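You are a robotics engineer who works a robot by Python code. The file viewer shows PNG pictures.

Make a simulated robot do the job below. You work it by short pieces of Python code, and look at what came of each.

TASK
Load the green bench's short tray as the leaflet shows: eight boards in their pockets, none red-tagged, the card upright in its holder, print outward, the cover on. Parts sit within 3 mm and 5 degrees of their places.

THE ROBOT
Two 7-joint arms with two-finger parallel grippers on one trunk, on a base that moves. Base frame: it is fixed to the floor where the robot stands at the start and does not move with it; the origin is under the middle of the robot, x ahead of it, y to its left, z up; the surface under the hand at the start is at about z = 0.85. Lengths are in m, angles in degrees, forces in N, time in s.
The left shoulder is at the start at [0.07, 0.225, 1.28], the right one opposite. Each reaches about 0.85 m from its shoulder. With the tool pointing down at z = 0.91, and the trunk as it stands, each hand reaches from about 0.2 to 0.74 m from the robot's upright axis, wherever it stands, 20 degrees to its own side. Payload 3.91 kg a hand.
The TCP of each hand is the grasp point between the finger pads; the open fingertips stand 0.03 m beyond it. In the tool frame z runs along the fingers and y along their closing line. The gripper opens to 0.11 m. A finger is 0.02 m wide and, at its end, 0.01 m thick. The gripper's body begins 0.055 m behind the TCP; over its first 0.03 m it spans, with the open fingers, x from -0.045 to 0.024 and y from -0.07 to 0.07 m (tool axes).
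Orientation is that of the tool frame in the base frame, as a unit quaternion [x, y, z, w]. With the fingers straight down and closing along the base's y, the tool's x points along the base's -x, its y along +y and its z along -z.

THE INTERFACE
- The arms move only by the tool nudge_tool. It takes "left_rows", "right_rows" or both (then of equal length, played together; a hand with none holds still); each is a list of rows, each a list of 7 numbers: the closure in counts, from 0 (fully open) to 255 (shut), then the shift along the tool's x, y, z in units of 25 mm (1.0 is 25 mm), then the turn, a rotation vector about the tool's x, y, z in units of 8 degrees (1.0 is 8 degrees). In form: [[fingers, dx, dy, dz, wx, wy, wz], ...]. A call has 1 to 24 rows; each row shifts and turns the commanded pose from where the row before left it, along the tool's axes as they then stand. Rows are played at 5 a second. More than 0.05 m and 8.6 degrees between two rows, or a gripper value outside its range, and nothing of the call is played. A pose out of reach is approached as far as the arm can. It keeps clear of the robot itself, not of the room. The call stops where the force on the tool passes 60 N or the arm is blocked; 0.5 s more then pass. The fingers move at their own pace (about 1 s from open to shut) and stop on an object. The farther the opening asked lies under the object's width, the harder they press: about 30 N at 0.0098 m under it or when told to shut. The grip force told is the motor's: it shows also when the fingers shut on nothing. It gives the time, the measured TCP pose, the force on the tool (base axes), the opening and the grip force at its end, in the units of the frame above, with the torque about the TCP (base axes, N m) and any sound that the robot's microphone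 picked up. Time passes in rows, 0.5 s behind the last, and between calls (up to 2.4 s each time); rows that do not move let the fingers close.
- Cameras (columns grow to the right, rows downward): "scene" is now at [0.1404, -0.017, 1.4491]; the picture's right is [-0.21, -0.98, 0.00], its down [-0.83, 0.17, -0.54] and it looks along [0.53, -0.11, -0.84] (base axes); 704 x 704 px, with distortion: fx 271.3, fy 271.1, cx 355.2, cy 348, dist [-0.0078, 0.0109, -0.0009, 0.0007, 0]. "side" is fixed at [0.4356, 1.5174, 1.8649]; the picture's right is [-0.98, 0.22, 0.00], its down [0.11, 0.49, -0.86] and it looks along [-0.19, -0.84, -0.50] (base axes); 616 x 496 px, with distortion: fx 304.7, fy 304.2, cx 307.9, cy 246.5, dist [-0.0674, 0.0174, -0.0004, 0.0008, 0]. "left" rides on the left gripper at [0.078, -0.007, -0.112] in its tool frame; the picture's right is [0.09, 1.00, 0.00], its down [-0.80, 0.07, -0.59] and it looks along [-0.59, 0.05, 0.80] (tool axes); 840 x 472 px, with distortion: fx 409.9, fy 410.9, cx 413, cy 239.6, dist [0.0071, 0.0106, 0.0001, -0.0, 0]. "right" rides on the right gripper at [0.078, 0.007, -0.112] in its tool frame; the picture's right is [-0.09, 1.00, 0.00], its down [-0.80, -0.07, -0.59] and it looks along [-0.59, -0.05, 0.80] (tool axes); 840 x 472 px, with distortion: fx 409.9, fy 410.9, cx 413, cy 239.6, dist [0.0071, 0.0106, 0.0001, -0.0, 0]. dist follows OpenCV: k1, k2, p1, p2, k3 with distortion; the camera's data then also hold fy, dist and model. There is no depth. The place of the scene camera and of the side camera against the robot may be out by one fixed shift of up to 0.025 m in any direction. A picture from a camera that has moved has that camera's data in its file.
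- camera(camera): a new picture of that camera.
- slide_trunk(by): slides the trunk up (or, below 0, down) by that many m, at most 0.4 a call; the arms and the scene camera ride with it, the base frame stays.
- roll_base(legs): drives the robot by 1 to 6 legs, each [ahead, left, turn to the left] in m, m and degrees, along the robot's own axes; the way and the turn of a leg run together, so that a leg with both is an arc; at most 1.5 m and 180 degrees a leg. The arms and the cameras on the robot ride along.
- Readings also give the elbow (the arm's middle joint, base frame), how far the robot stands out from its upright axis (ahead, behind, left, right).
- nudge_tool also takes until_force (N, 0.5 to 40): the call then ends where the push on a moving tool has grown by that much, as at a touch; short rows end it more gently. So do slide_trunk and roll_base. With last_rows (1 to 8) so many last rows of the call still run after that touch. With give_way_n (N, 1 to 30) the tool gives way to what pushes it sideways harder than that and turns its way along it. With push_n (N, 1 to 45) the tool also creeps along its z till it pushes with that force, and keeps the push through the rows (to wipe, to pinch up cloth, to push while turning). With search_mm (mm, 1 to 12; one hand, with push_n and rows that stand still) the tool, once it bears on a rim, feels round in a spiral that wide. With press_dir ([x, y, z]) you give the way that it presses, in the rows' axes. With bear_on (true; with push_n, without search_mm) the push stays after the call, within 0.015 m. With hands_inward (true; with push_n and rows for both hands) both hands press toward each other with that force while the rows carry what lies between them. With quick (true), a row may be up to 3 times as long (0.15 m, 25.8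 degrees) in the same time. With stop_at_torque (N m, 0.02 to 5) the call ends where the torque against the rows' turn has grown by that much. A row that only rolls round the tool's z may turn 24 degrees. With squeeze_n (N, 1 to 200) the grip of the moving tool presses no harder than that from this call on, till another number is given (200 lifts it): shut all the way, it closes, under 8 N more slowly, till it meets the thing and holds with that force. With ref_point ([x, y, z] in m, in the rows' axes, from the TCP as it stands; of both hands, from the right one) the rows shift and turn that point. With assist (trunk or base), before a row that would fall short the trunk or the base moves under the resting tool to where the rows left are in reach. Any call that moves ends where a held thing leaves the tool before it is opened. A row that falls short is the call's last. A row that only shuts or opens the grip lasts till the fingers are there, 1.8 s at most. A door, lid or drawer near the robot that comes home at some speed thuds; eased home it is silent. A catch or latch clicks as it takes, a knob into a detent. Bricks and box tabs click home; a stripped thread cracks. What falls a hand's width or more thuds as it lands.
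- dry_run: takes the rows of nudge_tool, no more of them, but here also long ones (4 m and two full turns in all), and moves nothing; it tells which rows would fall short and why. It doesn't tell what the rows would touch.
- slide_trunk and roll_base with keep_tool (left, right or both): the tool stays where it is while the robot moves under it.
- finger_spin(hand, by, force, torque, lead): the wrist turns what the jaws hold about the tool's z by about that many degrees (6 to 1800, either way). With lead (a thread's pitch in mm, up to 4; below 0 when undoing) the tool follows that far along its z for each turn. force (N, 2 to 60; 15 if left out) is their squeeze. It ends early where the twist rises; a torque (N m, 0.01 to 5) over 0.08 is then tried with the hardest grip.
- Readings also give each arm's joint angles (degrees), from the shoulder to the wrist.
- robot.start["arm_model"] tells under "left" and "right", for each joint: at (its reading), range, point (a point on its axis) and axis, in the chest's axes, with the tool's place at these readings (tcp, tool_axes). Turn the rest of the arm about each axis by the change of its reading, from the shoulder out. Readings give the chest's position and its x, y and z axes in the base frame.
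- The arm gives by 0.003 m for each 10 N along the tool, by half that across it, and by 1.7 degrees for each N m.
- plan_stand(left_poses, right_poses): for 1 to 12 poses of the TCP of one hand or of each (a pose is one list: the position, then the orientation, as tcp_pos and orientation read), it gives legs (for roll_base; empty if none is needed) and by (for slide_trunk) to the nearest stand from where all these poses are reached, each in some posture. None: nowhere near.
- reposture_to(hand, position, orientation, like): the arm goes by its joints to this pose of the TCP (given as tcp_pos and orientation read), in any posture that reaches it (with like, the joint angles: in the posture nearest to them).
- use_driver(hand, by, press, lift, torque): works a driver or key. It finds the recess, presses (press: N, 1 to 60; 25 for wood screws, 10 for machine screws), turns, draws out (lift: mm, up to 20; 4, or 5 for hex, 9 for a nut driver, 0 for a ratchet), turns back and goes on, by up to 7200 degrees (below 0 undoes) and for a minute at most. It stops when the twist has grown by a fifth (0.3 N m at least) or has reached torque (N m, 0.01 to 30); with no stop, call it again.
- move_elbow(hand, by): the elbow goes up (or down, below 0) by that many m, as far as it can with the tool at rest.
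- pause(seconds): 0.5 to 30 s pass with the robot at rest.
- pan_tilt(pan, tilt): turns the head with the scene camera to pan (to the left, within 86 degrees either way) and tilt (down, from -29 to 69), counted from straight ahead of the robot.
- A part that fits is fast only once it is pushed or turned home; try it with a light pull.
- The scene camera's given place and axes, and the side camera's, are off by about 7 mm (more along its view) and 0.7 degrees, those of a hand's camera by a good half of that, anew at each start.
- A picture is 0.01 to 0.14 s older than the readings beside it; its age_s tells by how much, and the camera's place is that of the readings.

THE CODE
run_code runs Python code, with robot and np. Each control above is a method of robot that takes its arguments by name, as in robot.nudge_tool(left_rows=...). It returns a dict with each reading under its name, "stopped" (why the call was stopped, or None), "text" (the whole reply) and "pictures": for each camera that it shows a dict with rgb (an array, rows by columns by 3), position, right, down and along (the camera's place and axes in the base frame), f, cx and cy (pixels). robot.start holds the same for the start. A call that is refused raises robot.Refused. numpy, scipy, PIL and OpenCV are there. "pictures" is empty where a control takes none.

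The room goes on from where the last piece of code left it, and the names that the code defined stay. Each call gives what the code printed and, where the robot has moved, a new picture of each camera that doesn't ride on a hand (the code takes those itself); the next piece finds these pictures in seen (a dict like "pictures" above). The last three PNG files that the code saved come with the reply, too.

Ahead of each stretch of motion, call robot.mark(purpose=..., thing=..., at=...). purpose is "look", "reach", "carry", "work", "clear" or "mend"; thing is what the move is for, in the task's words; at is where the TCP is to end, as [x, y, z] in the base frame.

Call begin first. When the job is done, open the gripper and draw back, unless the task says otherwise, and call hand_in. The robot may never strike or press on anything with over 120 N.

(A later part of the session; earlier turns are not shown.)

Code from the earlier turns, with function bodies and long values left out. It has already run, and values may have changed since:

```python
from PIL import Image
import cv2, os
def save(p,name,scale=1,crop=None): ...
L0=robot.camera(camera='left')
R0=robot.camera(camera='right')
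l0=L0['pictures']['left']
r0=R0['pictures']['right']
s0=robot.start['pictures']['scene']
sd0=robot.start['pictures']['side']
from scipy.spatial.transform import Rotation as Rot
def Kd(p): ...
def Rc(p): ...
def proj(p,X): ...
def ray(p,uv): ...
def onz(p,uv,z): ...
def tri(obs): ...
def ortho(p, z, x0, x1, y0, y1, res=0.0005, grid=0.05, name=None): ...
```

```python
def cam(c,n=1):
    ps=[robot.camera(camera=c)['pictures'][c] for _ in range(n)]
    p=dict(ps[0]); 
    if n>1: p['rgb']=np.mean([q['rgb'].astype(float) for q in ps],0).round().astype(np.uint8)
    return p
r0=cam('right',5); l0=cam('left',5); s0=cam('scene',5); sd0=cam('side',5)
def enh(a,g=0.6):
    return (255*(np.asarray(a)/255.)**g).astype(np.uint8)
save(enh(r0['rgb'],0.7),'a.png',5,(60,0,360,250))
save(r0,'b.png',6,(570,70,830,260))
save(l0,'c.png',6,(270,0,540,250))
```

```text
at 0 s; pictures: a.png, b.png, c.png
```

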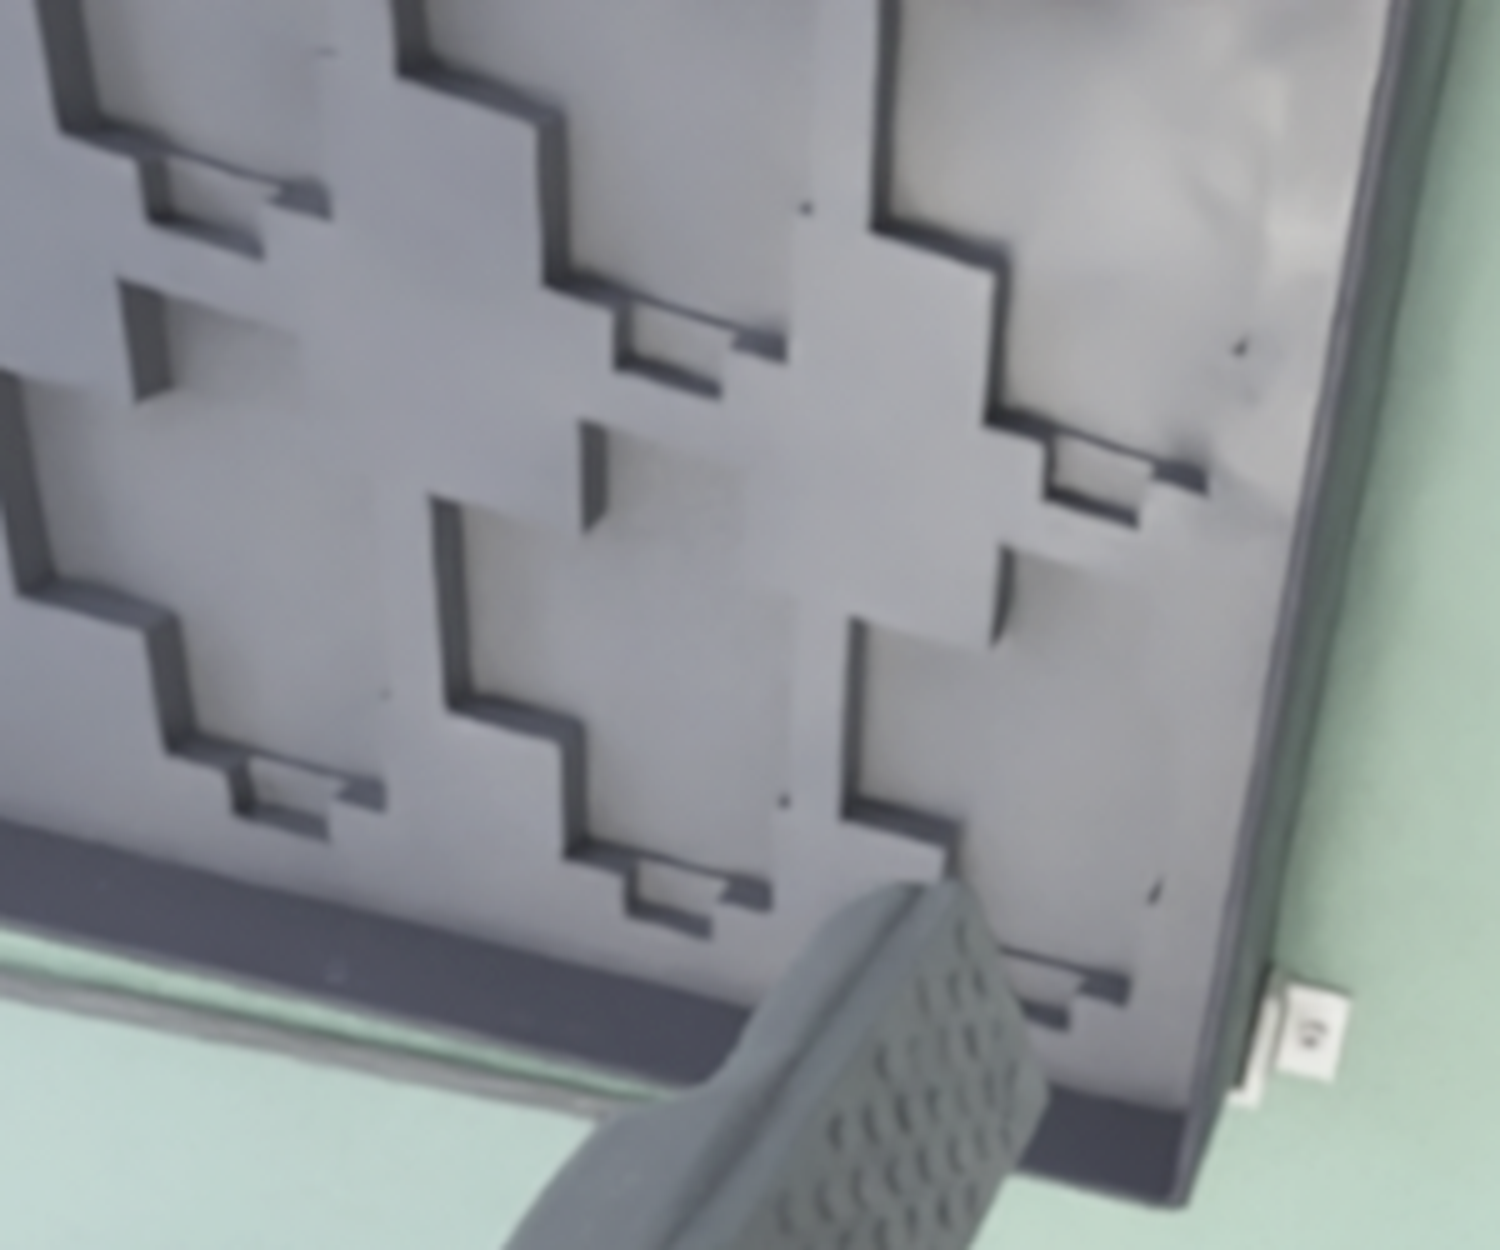

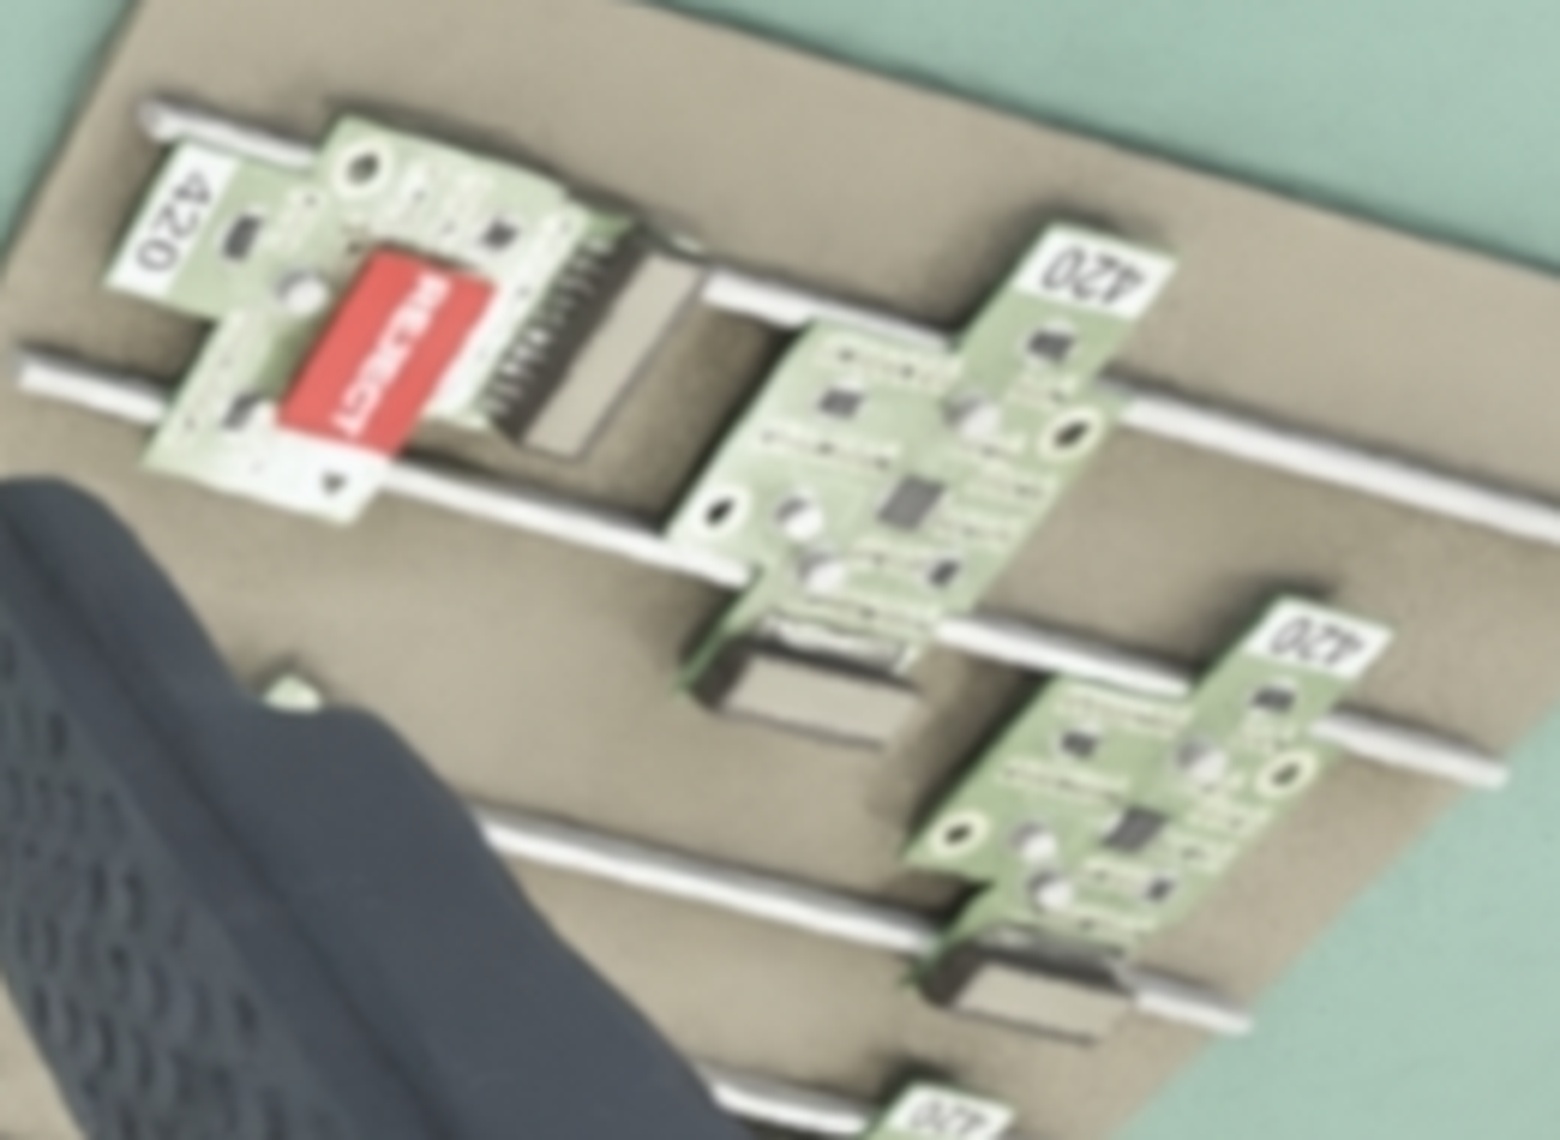

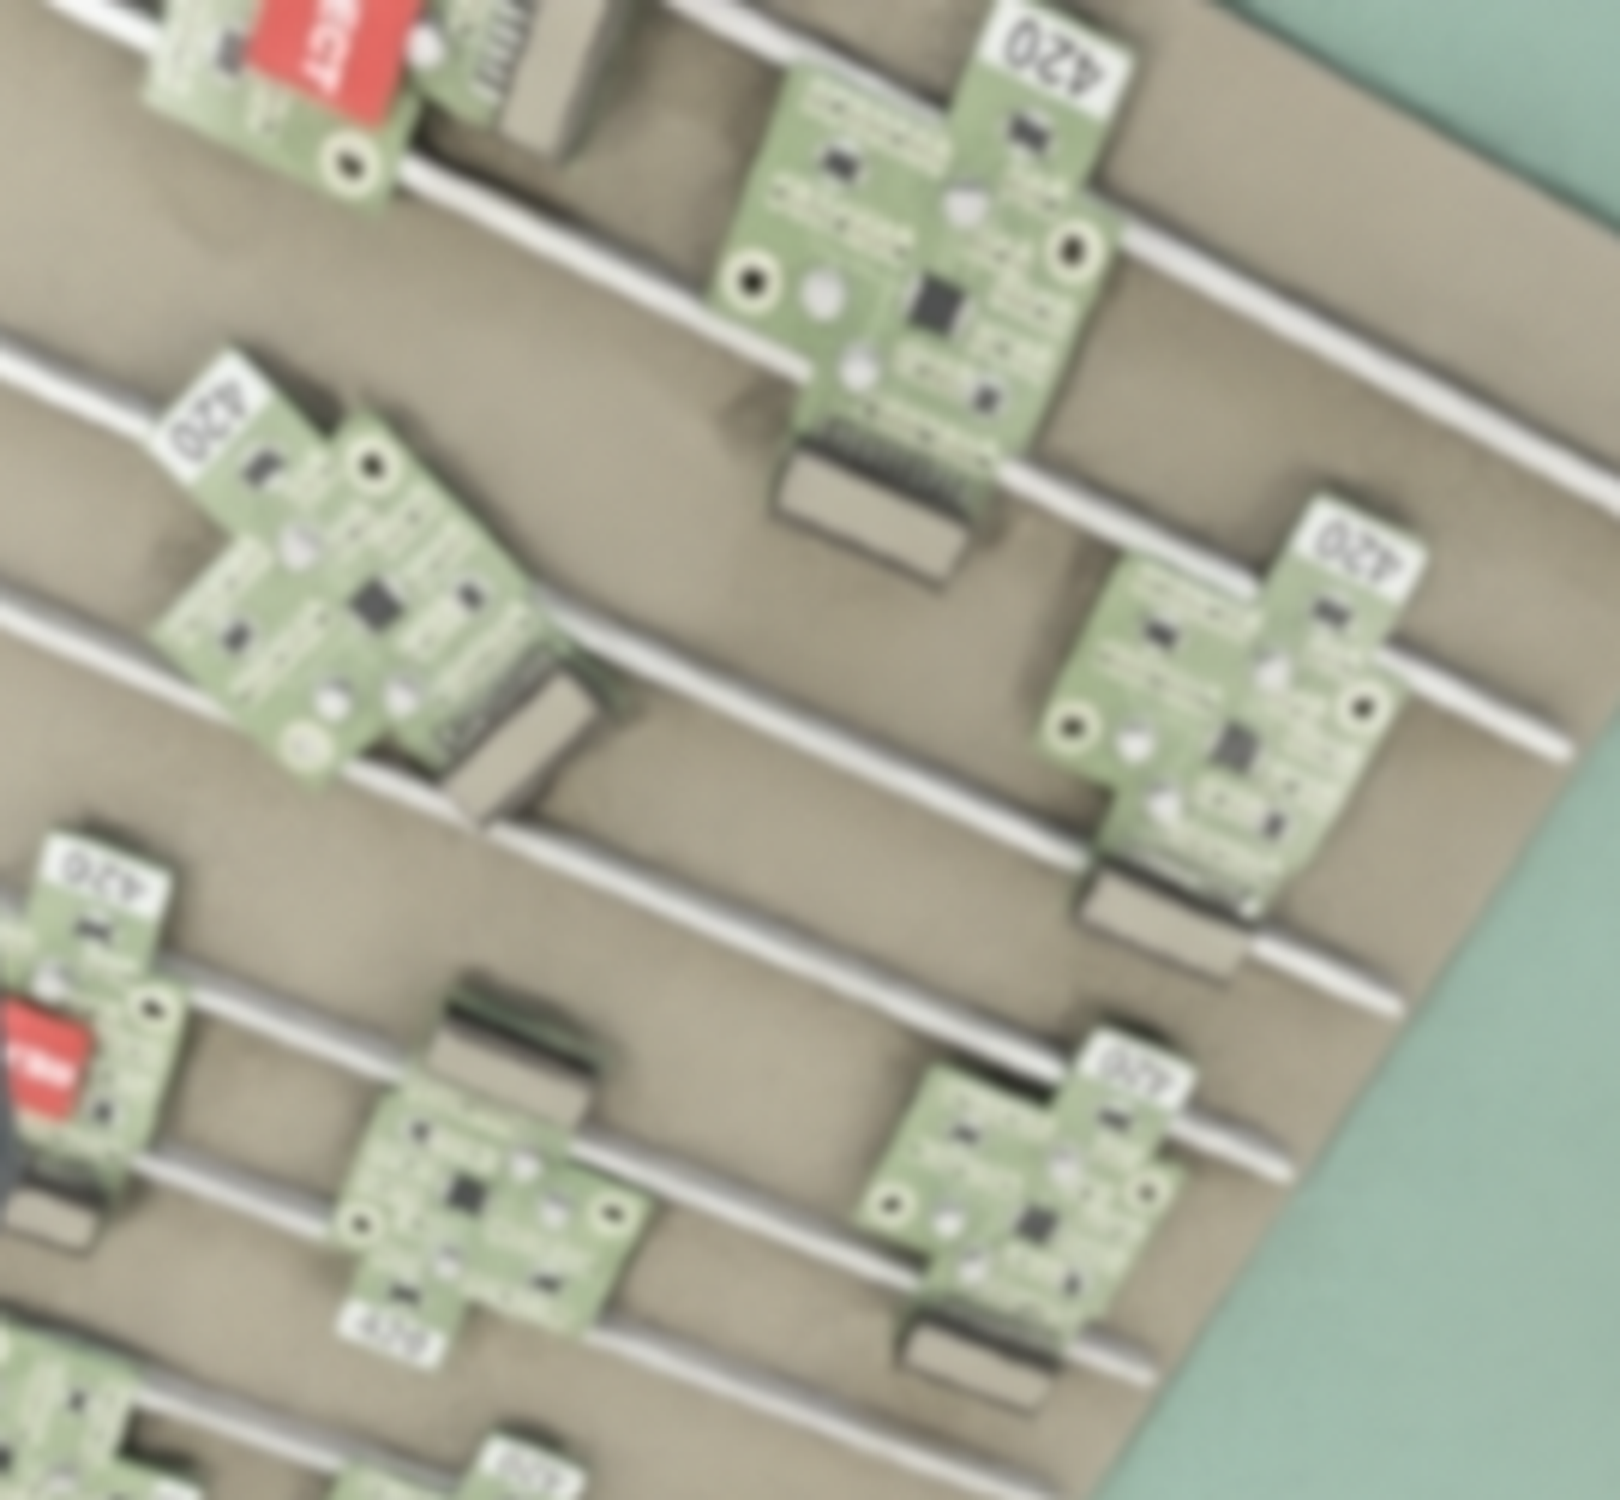

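```python
from scipy.optimize import least_squares
AM=robot.start['arm_model']
def fk(hand,q,allpts=False):
    m=AM[hand]; R=np.eye(3); t=np.zeros(3); pts=[]
    for i in range(7):
        a=np.array(m['axis'][i]); a=a/np.linalg.norm(a); p=np.array(m['point'][i])
        pts.append(R@p+t)
        Ri=Rot.from_rotvec(a*np.radians(q[i]-m['at'][i])).as_matrix()
        t=R@(p-Ri@p)+t; R=R@Ri
    P=R@np.array(m['tcp'])+t; M=R@np.array(m['tool_axes']).T
    return (P,M,np.array(pts)) if allpts else (P,M)
def Rdown(yaw):  # yaw 0: camera on the -x side
    return Rot.from_euler('z',yaw,degrees=True).as_matrix()@np.diag([-1.,1,-1])
def ik(hand,P,M,q0,wc=0.002):
    rg=np.array(AM[hand]['range']); mid=rg.mean(1); half=(rg[:,1]-rg[:,0])/2
    def f(q):
        p,m=fk(hand,q)
        return np.r_[(p-P)*10,Rot.from_matrix(m@M.T).as_rotvec()*2,wc*((q-mid)/half)**3*5]
    r=least_squares(f,np.clip(q0,rg[:,0]+.1,rg[:,1]-.1),bounds=(rg[:,0],rg[:,1]),x_scale=50,max_nfev=60)
    p,m=fk(hand,r.x)
    return r.x,np.linalg.norm(p-P),np.min(np.minimum(r.x-rg[:,0],rg[:,1]-r.x))
TH=np.radians(-21)
Vv=np.array([np.cos(TH),np.sin(TH),0]); Uu=np.array([-np.sin(TH),np.cos(TH),0])
def vu(X): X=np.asarray(X); return np.round([X[0]*Vv[0]+X[1]*Vv[1],X[0]*Uu[0]+X[1]*Uu[1]],3)
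def xy(v,u,z=0): return Vv*v+Uu*u+np.array([0,0,z])
print('feet',vu(onz(s0,(262,468),0.02)),vu(onz(s0,(37,420),0.02)),'side',vu(onz(sd0,(265,408),0.0)),vu(onz(sd0,(302,287),0.0)))
print('edge',vu(onz(s0,(0,407),0.85)),vu(onz(s0,(320,474),0.85)))
for nm,a,b in [('leaflet TR',(683/4,130+183/4),(55+622/7,190+493/7)),('leaflet BR',(775/4,130+669/4),(55+912/7,190+835/7)),('leaflet TL',(37/4,130+92/4),(55+97/7,190+965/7)),('leaf2 TL',(938/4,130+120/4),(55+587/7,190+392/7)),('leaf2 BL',(978/4,130+590/4),(55+850/7,190+712/7))]:
    X,e=tri([(s0,a),(sd0,b)]); print(nm,X.round(3),vu(X),e)
print('L-R tri')
for a,b in [((270+752/6,282/6),(570+718/6,70+512/6)),((270+1072/6,250/6),(570+1072/6,70+433/6)),((270+1072/6,727/6),(570+958/6,70+833/6)),((270+1362/6,707/6),(570+1286/6,70+774/6)),((270+872/6,517/6),(570+820/6,70+703/6)),((270+1168/6,925/6),(570+1048/6,70+998/6))]:
    print(tri([(l0,a),(r0,b)]))
```

```text
feet [0.276 0.516] [0.318 1.768] side [0.298 0.491] [ 0.263 -0.792]
edge [0.228 0.862] [0.204 0.117]
leaflet TR [0.9   0.264 1.133] [0.745 0.569] [array([-0.2, -3.1]), array([0.9, 1.1])]
leaflet BR [0.765 0.323 0.875] [0.598 0.576] [array([ 0.1, -1.4]), array([0.7, 0.5])]
leaflet TL [1.062 0.649 1.132] [0.758 0.987] [array([-0.4, -1.2]), array([0.5, 0.5])]
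leaf2 TL [0.955 0.121 1.133] [0.848 0.455] [array([-0. , -3.3]), array([0.8, 1.2])]
leaf2 BL [0.822 0.181 0.877] [0.702 0.463] [array([ 0.2, -2.8]), array([1.3, 1. ])]
L-R tri
(array([0.43013513, 0.22036076, 0.86787263]), [array([-0.6,  1.2]), array([ 0.7, -1.1])])
(array([0.42047219, 0.27349672, 0.86864556]), [array([-0.6,  1.2]), array([ 0.9, -1.2])])
(array([0.50163604, 0.28510301, 0.86720884]), [array([-0.4,  0.8]), array([ 0.5, -0.8])])
(array([0.49318311, 0.33843108, 0.86775485]), [array([-0.6,  1. ]), array([ 0.7, -1. ])])
(array([0.46453565, 0.24368383, 0.87638517]), [array([-0.7,  1.3]), array([ 0.8, -1.3])])
(array([0.53561245, 0.30807639, 0.87605736]), [array([-0.4,  0.6]), array([ 0.4, -0.7])])
at 0 s; pictures: none, as the robot has not moved
```

```python
# targets: (xy, z, yaw options)
def yawfix(a): return (a+180)%360-180
conn={'B1':((0.463,0.244),-19),'B2':((0.535,0.308),-21),'B3':((0.507,0.181),49),'B4':((0.64,0.282),-21),'B5':((0.575,0.18),159),'B6':((0.778,0.232),-21),'B7':((0.75,0.155),-21),'B8':((0.68,0.025),-111)}
pock=[xy(v,u)[:2] for v in (0.46,0.355) for u in (-0.035,-0.25)]
def targets(side):
    T=[]
    for k,(p,a) in conn.items(): T.append((k,np.r_[p,0.90],a+side*90))
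    for i,p in enumerate(pock): T.append(('P%d'%i,np.r_[p,0.91],-21+side*90))
    T.append(('card',np.array([0.58,-0.15,0.92]),-45+side*90))
    T.append(('hold',xy(0.255,-0.03,0.92),-21+side*90))
    T.append(('cov',xy(0.68,-0.2,0.89),-21+side*90))
    T.append(('cov2',xy(0.38,-0.14,0.94),-21+side*90))
    return T
def evalstand(hand,v,u,hd,zc,side,verbose=False):
    Rb=Rot.from_euler('z',hd,degrees=True).as_matrix(); c=xy(v,u,zc)
    out=[]
    for k,P,yaw in targets(side):
        Pc=Rb.T@(P-c); Mc=Rb.T@Rdown(yaw); best=None
        for q0 in ([60,40,-60,80,-40,40,-90],[60,40,-60,80,-40,40,90]):
            q,e,mg=ik(hand,Pc,Mc,np.array(q0,float))
            if best is None or (e<0.001,mg)>(best[1]<0.001,best[2]): best=(q,e,mg)
        out.append((k,)+best)
        if verbose: print(k,best[0].round(0),round(best[1],4),round(best[2],0))
    return out
import time
t=time.time()
for side in (1,-1):
    print('side',side); evalstand('right',0.0,0.30,10,1.28,side,True)
print(time.time()-t)
for side in (1,-1):
    T=targets(side); sel=[t for t in T if t[0] in('B1','B2','B6','B8','P0','P1','P2','P3','hold','cov','card')]
    try:
        r=robot.plan_stand(right_poses=[list(P)+list(Rot.from_matrix(Rdown(y)).as_quat()) for k,P,y in sel]); print(r['text'])
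    except Exception as e: print(e)
```

```text
side 1
B1 [  93.   29. -118.  118.  -65.   -9.  115.] 0.0 19.0
B2 [  93.   17. -117.   97.  -64.    0.  111.] 0.0 20.0
B3 [  93.   43. -117.  116.  -66.   -9.   32.] 0.0 18.0
B4 [  92.   17. -117.   76.  -65.    8.   92.] 0.0 19.0
B5 [  93.   39. -117.  102.  -65.   -2.  -87.] 0.0 19.0
B6 [ 62.   3. -12.  23. -62. -77.   6.] 0.0 21.0
B7 [  88.   21. -117.   50.  -67.   16.   64.] 0.0 17.0
B8 [  86.   51. -106.   77.  -70.    2.  147.] 0.0 14.0
P0 [ 22. 116. -69. 115. -41.   5.  39.] 0.0 29.0
P1 [  8. 115. -84.  84. -16.  31.  25.] 0.0 32.0
P2 [ 24. 126. -86. 131. -27.  -3.  35.] 0.0 13.0
P3 [-11. 121. -95.  97.  16.  23.  35.] 0.0 26.0
card [ 75.  84. -92.  90. -74.  -2.  62.] 0.0 10.0
hold [-11. 132. -90. 143.  11. -11.  29.] 0.0 1.0
cov [  71.   63. -143.   16.  -41.   58.   18.] 0.0 4.0
cov2 [ 21. 132. -89. 117. -22.  14.  26.] 0.0 15.0
side -1
B1 [  94.   28. -119.  118.  -64.   -9.  -65.] 0.0 20.0
B2 [  94.   16. -118.   97.  -63.    1.  -69.] 0.0 21.0
B3 [  96.   41. -121.  116.  -63.   -8. -147.] 0.0 21.0
B4 [  92.   16. -118.   76.  -64.    9.  -88.] 0.0 20.0
B5 [  93.   39. -116.  102.  -66.   -3.   92.] 0.0 18.0
B6 [ 48.  -7.  -8.  43.  33. -92.  98.] 0.0 16.0
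B7 [  89.   21. -120.   51.  -65.   18. -115.] 0.0 19.0
B8 [  90.   50. -113.   78.  -67.    5.  -31.] 0.0 17.0
P0 [  13.  117.  -64.  116.  -36.    6. -139.] 0.0 28.0
P1 [ -25.  118.  -74.   84.   13.   31. -135.] 0.0 29.0
P2 [   9.  128.  -79.  132.  -18.   -2. -141.] 0.0 12.0
P3 [  -0.  121.  -98.   97.    8.   24. -150.] 0.0001 22.0
card [  76.   84.  -93.   90.  -74.   -2. -118.] 0.0 10.0
hold [ -19.  132.  -86.  143.   16.  -11. -149.] 0.0 1.0
cov [  74.   64. -146.   20.  -39.   57. -160.] 0.0 1.0
cov2 [   2.  133.  -84.  118.   -7.   16. -147.] 0.0 14.0
18.73711061477661
legs: [[0.15, 0.225, 0.0], [0.0, 0.0, 30.0]]
by: 0.0
legs: [[0.15, 0.225, 0.0], [0.0, 0.0, 30.0]]
by: 0.0
at 0 s; pictures: scene, side
```

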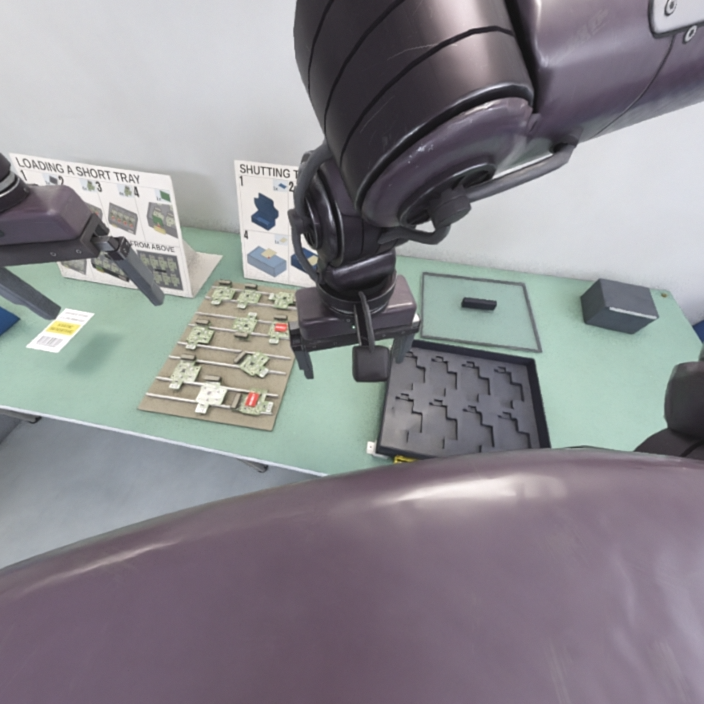

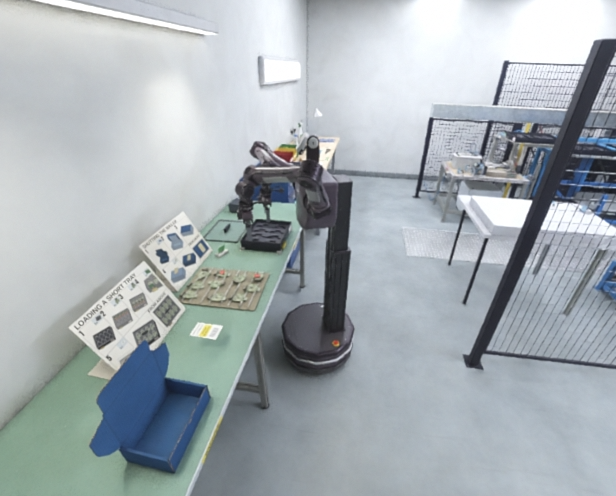

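```python
for (v,u,hd,zc) in [(0.03,0.26,15,1.28),(0.04,0.25,20,1.28),(0.04,0.25,25,1.28),(0.02,0.28,20,1.28),(0.05,0.24,15,1.28),(0.04,0.22,25,1.28)]:
    o=evalstand('right',v,u,hd,zc,1)
    print((v,u,hd,zc),' '.join('%s:%d/%d%s'%(k,mg,q[3],'' if e<0.001 else '!') for k,q,e,mg in o))
```

```text
(0.03, 0.26, 15, 1.28) B1:19/117 B2:19/96 B3:18/118 B4:18/78 B5:18/105 B6:16/34 B7:17/60 B8:13/86 P0:19/124 P1:26/95 P2:4/139 P3:25/105 card:18/103 hold:0/143! cov:18/40 cov2:11/125
(0.04, 0.25, 20, 1.28) B1:18/120 B2:19/100 B3:17/121 B4:18/84 B5:17/109 B6:16/47 B7:17/68 B8:12/92 P0:15/128 P1:28/95 P2:3/140 P3:27/105 card:31/110 hold:0/143! cov:43/58 cov2:14/126
(0.04, 0.25, 25, 1.28) B1:17/124 B2:19/104 B3:15/125 B4:18/89 B5:18/113 B6:16/56 B7:16/74 B8:12/96 P0:15/128 P1:23/94 P2:5/138 P3:10/102 card:31/112 hold:0/143 cov:44/61 cov2:19/124
(0.02, 0.28, 20, 1.28) B1:17/123 B2:19/104 B3:16/123 B4:18/87 B5:16/110 B6:16/49 B7:17/68 B8:12/89 P0:20/122 P1:30/87 P2:8/135 P3:21/98 card:33/104 hold:1/142 cov:24/30 cov2:15/119
(0.05, 0.24, 15, 1.28) B1:19/115 B2:19/94 B3:19/117 B4:18/77 B5:19/105 B6:17/35 B7:17/62 B8:11/89 P0:14/129 P1:24/101 P2:0/143 P3:25/110 card:18/108 hold:0/143! cov:29/59 cov2:10/130
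(0.04, 0.22, 25, 1.28) B1:18/118 B2:19/98 B3:17/120 B4:18/82 B5:18/109 B6:16/46 B7:17/68 B8:11/93 P0:13/130 P1:22/100 P2:1/142 P3:17/108 card:30/113 hold:0/143! cov:43/66 cov2:14/129
at 0 s; pictures: none, as the robot has not moved
```

```python
for (v,u,hd,zc) in [(0.02,0.28,20,1.33),(0.03,0.27,22,1.33),(0.03,0.28,18,1.33)]:
    o=evalstand('right',v,u,hd,zc,1)
    print((v,u,hd,zc),' '.join('%s:%d/%d%s'%(k,mg,q[3],'' if e<0.001 else '!') for k,q,e,mg in o))
def rect(p,pts,W=1400,H=1000):
    Hm=cv2.getPerspectiveTransform(np.float32([[0,0],[W,0],[W,H],[0,H]]),np.float32(pts))
    return cv2.warpPerspective(p['rgb'],Hm,(W,H),flags=cv2.INTER_CUBIC|cv2.WARP_INVERSE_MAP)
save(rect(s0,[(37/4,130+92/4),(683/4,130+183/4),(775/4,130+669/4),(250/4,130+590/4)]),'a.png')
save(rect(sd0,[(55+97/7,190+965/7),(55+622/7,190+493/7),(55+912/7,190+835/7),(55+480/7,190+1320/7)]),'b.png')
```

```text
(0.02, 0.28, 20, 1.33) B1:18/116 B2:19/98 B3:18/116 B4:19/80 B5:19/104 B6:17/39 B7:18/61 B8:16/84 P0:27/116 P1:39/81 P2:15/128 P3:40/90 card:34/99 hold:8/135 cov:24/26 cov2:25/114
(0.03, 0.27, 22, 1.33) B1:18/117 B2:19/98 B3:18/117 B4:19/82 B5:19/106 B6:18/44 B7:19/65 B8:16/87 P0:25/118 P1:40/83 P2:14/129 P3:38/91 card:38/103 hold:7/136 cov:34/36 cov2:26/116
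(0.03, 0.28, 18, 1.33) B1:18/116 B2:19/97 B3:18/116 B4:19/80 B5:19/104 B6:17/39 B7:18/61 B8:16/84 P0:26/117 P1:38/84 P2:14/129 P3:41/92 card:31/100 hold:7/136 cov:27/29 cov2:24/116
at 0 s; pictures: a.png, b.png
```

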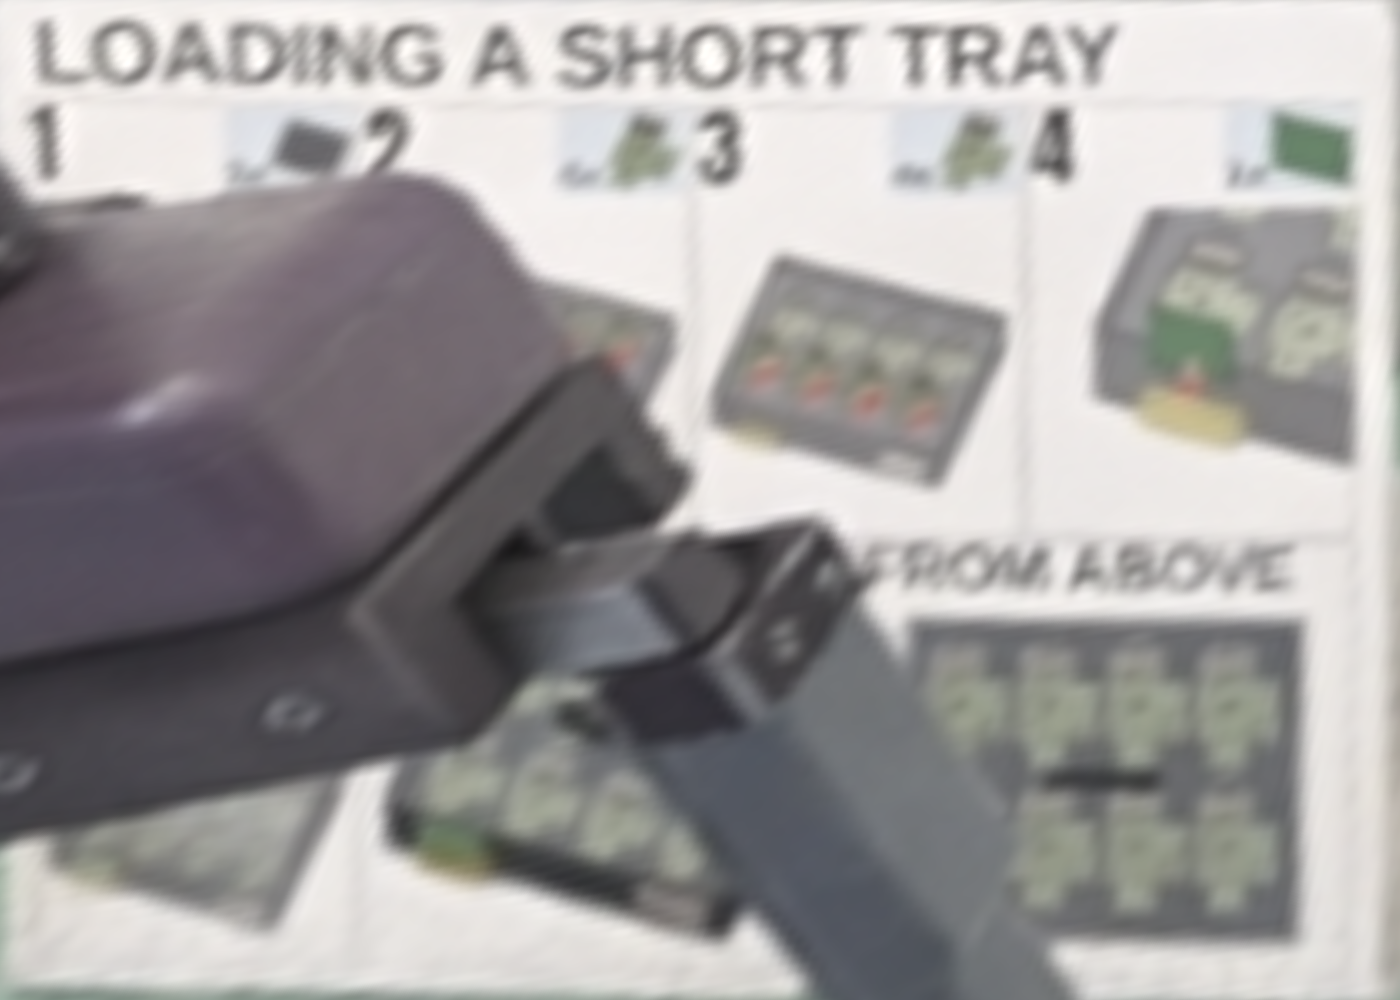

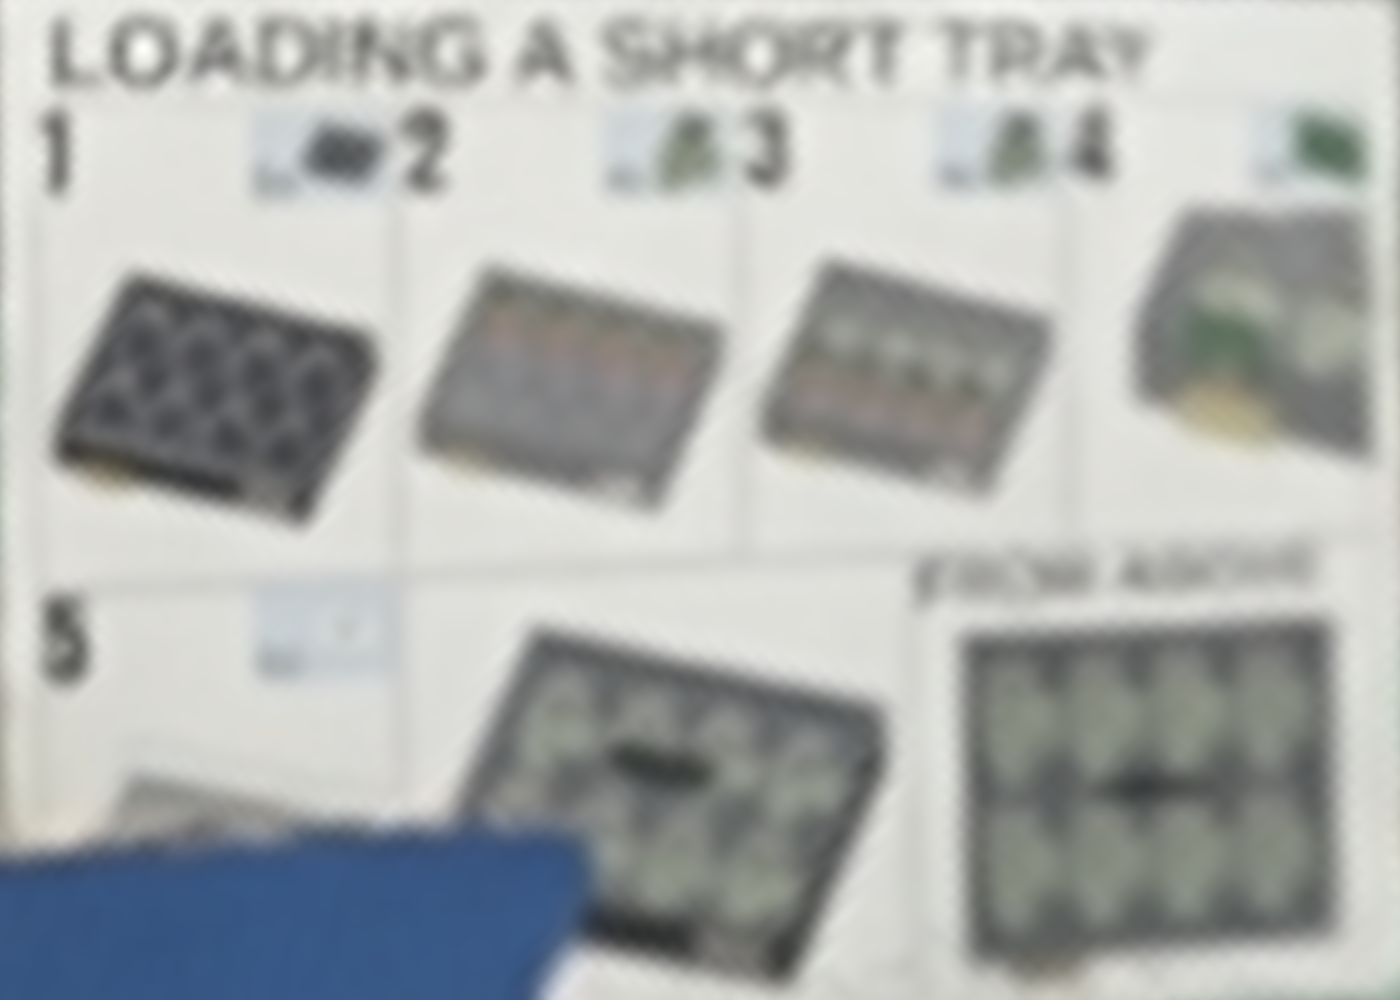

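```python
print({k:robot.start[k] for k in ('right_tcp_pos','right_orientation','left_orientation')})
d=xy(0.035,0.265)[:2]; th=np.radians(22)
V=np.array([[np.sin(th)/th,-(1-np.cos(th))/th],[(1-np.cos(th))/th,np.sin(th)/th]])
w=np.linalg.solve(V,d); print(d,w)
robot.mark(purpose='reach',thing='boards on the rack',at=[0.43,0.295,1.2])
r=robot.slide_trunk(by=0.05); print(r['stopped'])
r=robot.roll_base(legs=[[float(w[0]),float(w[1]),22.0]]); print(r['text'])
ST=r
r1=cam('right',4); l1=cam('left',4)
save(r1,'a.png',2); save(l1,'b.png',2)
print({k:v for k,v in r1.items() if k!='rgb'})
```

```text
{'right_tcp_pos': [0.3033, -0.0575, 1.151], 'right_orientation': [0.0, 1.0, 0.0, 0.0], 'left_orientation': [0.0, 1.0, 0.0, 0.0]}
[0.12764282 0.23485593] [0.17115981 0.20745766]
None
time: 3.7
left_tcp_pos: [0.4158, 0.6199, 1.2555]
left_orientation: [-0.195, 0.981, -0.001, 0.0]
left_wrist_force: [-0.7, -0.4, -0.9]
left_moment: [-0.03, -0.01, 0.01]
left_width: 0.1098
left_grasp_force: 0.2
left_joint angles: [-18.4, 140.8, 37.5, 116.7, -71.0, 45.0, 150.1]
left_elbow: [0.1188, 0.6715, 1.5557]
right_tcp_pos: [0.4251, 0.3035, 1.2003]
right_orientation: [-0.195, 0.981, -0.001, -0.001]
right_wrist_force: [-0.1, -0.5, -0.4]
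right_moment: [-0.02, 0.02, -0.02]
right_width: 0.11
right_grasp_force: 0.0
right_joint angles: [123.5, 28.4, -89.8, 131.8, -81.5, 32.5, -164.1]
right_elbow: [0.5352, 0.0282, 1.482]
trunk travel left (down, up): [-0.825, 0.115]
robot x, y, heading: [0.1239, 0.2388, 22.7]
stands out: [0.468, 0.265, 0.486, 0.407]
chest position: [0.1272, 0.2428, 1.3303]
chest axes: [[0.924, 0.3823, -0.0038], [-0.3823, 0.924, -0.0016], [0.0029, 0.0029, 1.0]]
head pan, tilt: [-11.8, 57.3]
{'position': array([0.35  , 0.2817, 1.3119]), 'right': array([-3.007e-01,  9.537e-01, -1.000e-04]), 'down': array([0.768 , 0.2422, 0.5929]), 'along': array([ 0.5655,  0.1782, -0.8053]), 'f': 409.9, 'cx': 413.0, 'cy': 239.6, 'fy': 410.9, 'dist': array([ 0.0071,  0.0106,  0.0001, -0.    ,  0.    ]), 'model': 'radial', 'age_s': 0.053}
at 4 s; pictures: scene, side, a.png, b.png
```

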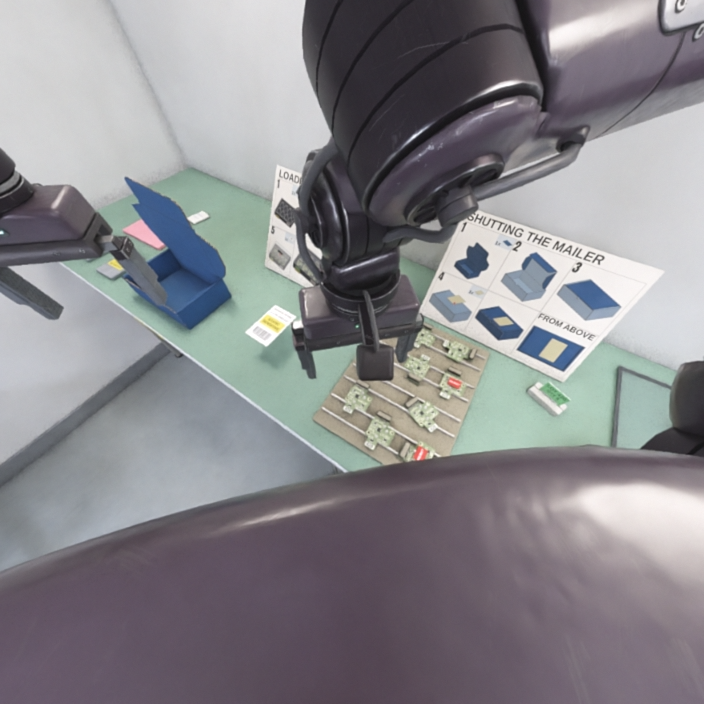

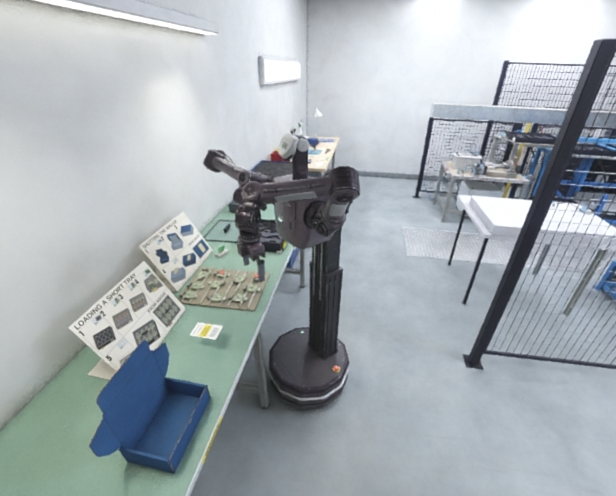

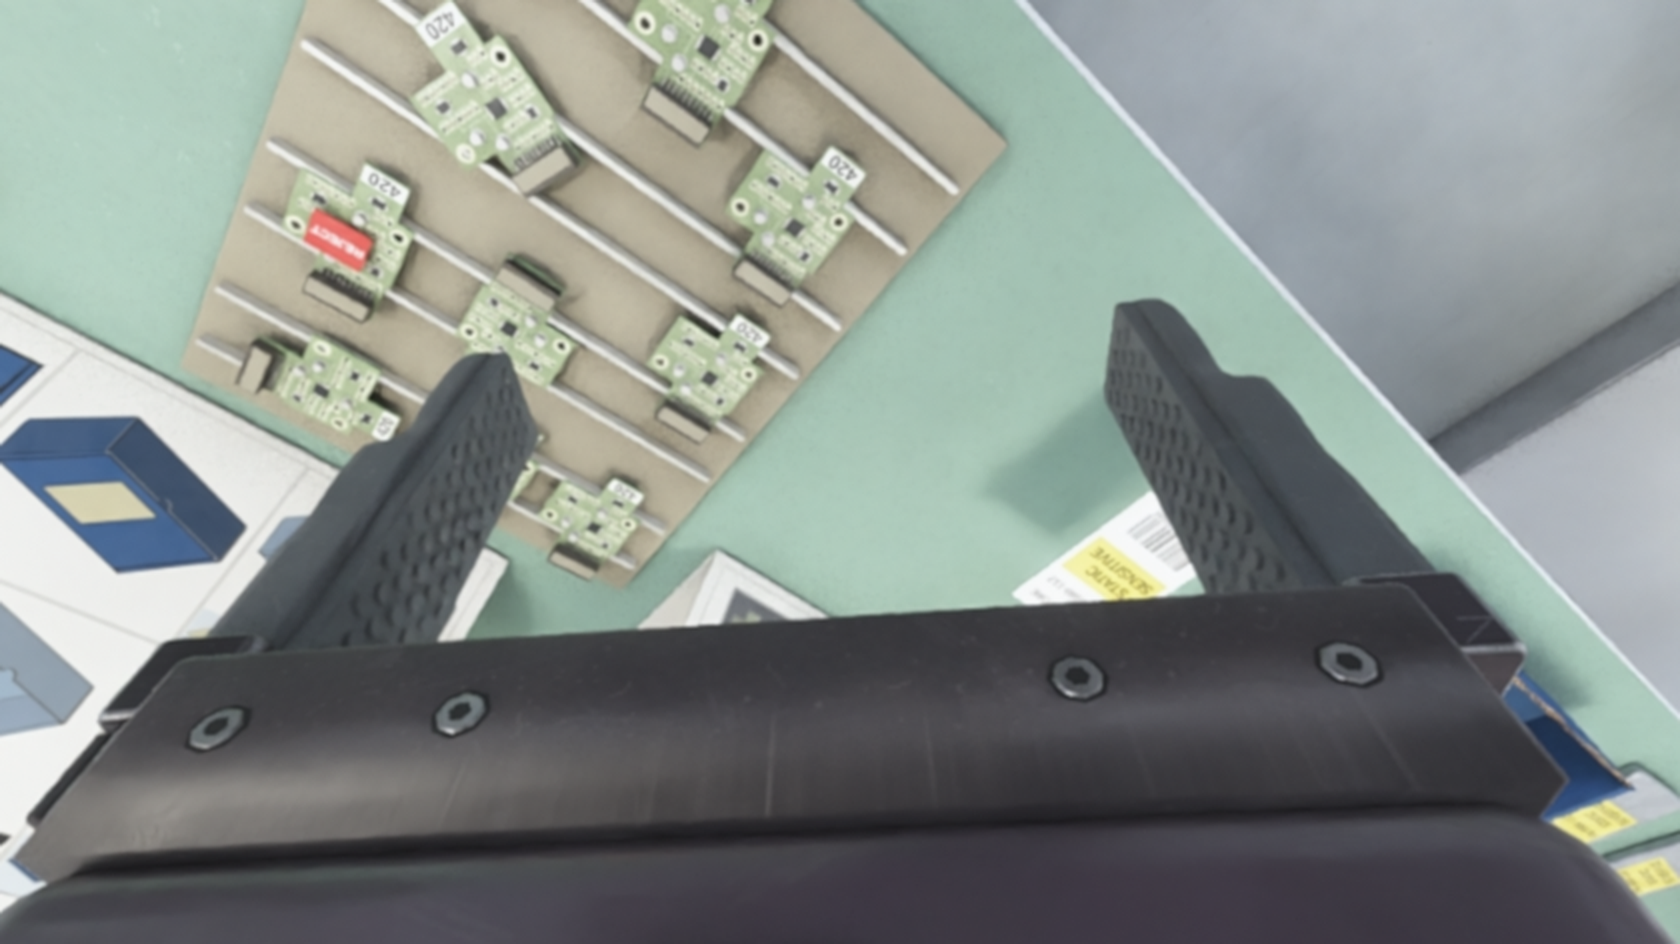

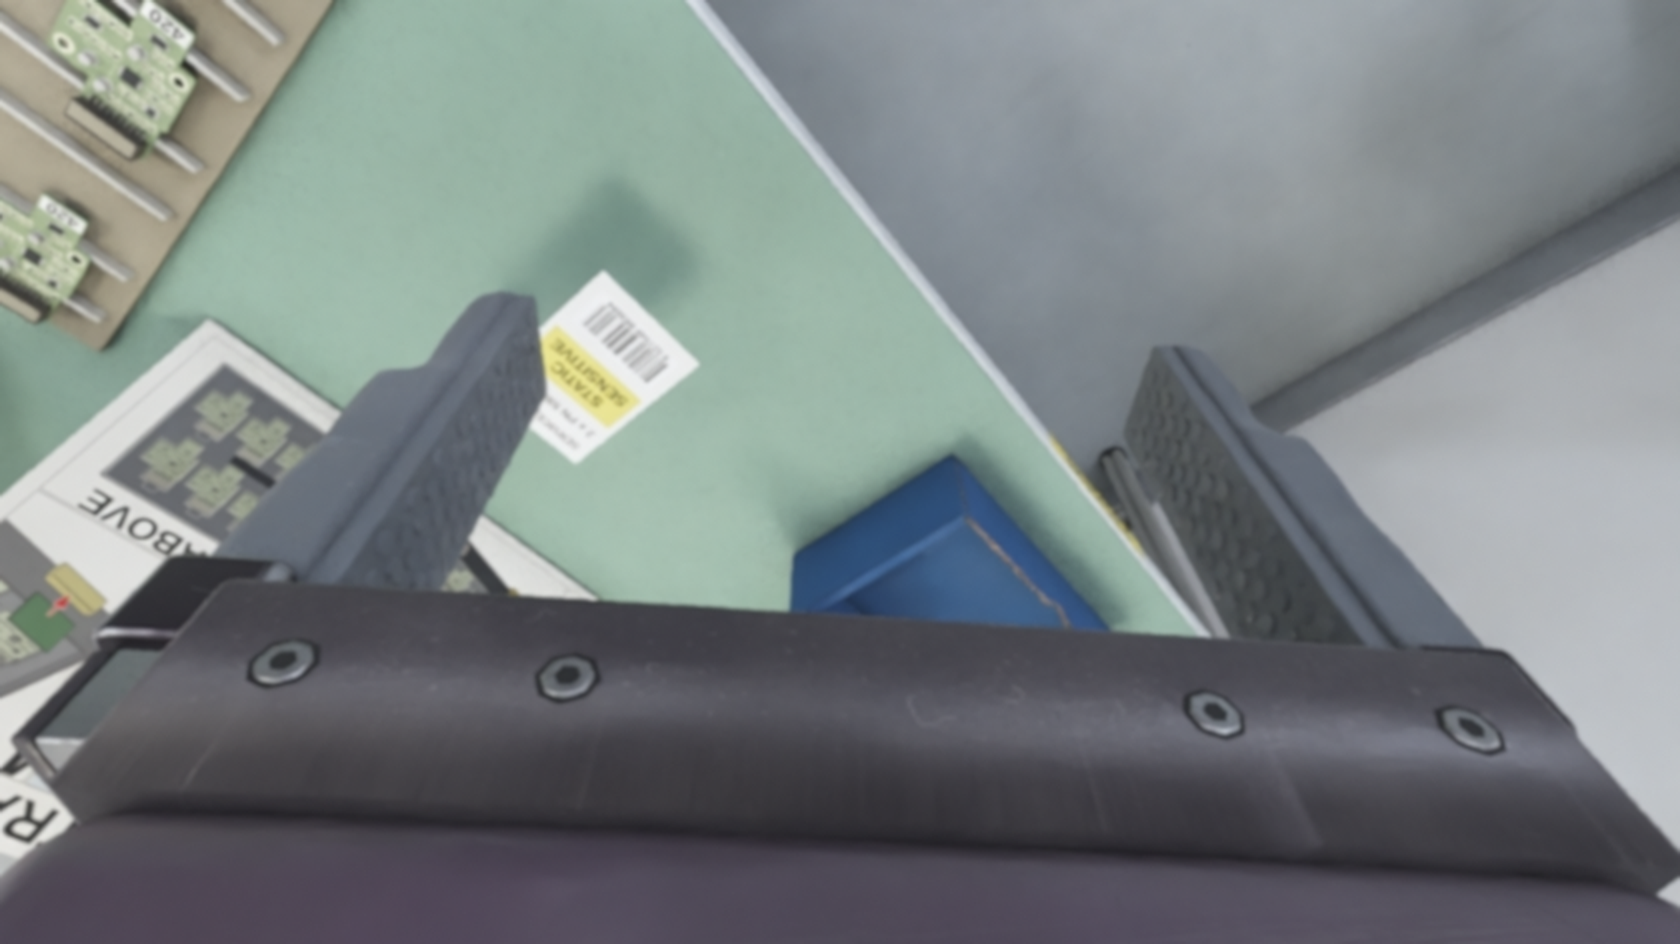

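```python
ortho(r1,0.868,0.38,0.82,-0.02,0.42,0.00035,name='a.png')
# holes of B2, B1 across right-camera views
print(tri([(r0,(570+958/6,70+833/6)),(r1,(739/2,207/2))]))
print(tri([(r0,(570+1286/6,70+774/6)),(r1,(840/2,222/2))]))
print(tri([(r0,(570+718/6,70+512/6)),(r1,(644/2,22/2))]))
print(tri([(r0,(570+1072/6,70+433/6)),(r1,(757/2,40/2))]))
print(tri([(r0,(570+820/6,70+703/6)),(r1,(676/2,116/2))]))
print(tri([(r0,(570+1048/6,70+998/6)),(r1,(762/2,282/2))]))
for k,uv in dict(B1=(676,116),B2=(762,282),B3=(545,171),B4=(683,423),B5=(526,283),B6=(573,562),B8=(256,368)).items():
    X=onz(r1,np.array(uv)/2,0.878); print(k,X.round(4),vu(X))
```

```text
(array([0.49997093, 0.2806334 , 0.87217655]), [array([-0.4,  0.6]), array([ 0.4, -0.6])])
(array([0.49212575, 0.33456754, 0.87141571]), [array([-0.1,  0.2]), array([ 0.1, -0.2])])
(array([0.4296173 , 0.21709806, 0.87201763]), [array([-0.2,  0.4]), array([ 0.3, -0.4])])
(array([0.42045962, 0.26983621, 0.87246449]), [array([-0.5,  0.7]), array([ 0.4, -0.6])])
(array([0.46370992, 0.24022278, 0.88045827]), [array([-0.1,  0.2]), array([ 0.1, -0.2])])
(array([0.53294588, 0.30274225, 0.88166593]), [array([-0.4,  0.7]), array([ 0.5, -0.6])])
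B1 [0.4646 0.2399 0.878 ] [0.348 0.39 ]
B2 [0.5353 0.3026 0.878 ] [0.391 0.474]
B3 [0.5109 0.1809 0.878 ] [0.412 0.352]
B4 [0.6401 0.2793 0.878 ] [0.497 0.49 ]
B5 [0.5757 0.1772 0.878 ] [0.474 0.372]
B6 [0.778  0.2285 0.878 ] [0.644 0.492]
B8 [0.6785 0.0299 0.878 ] [0.623 0.271]
at 4 s; pictures: a.png
```

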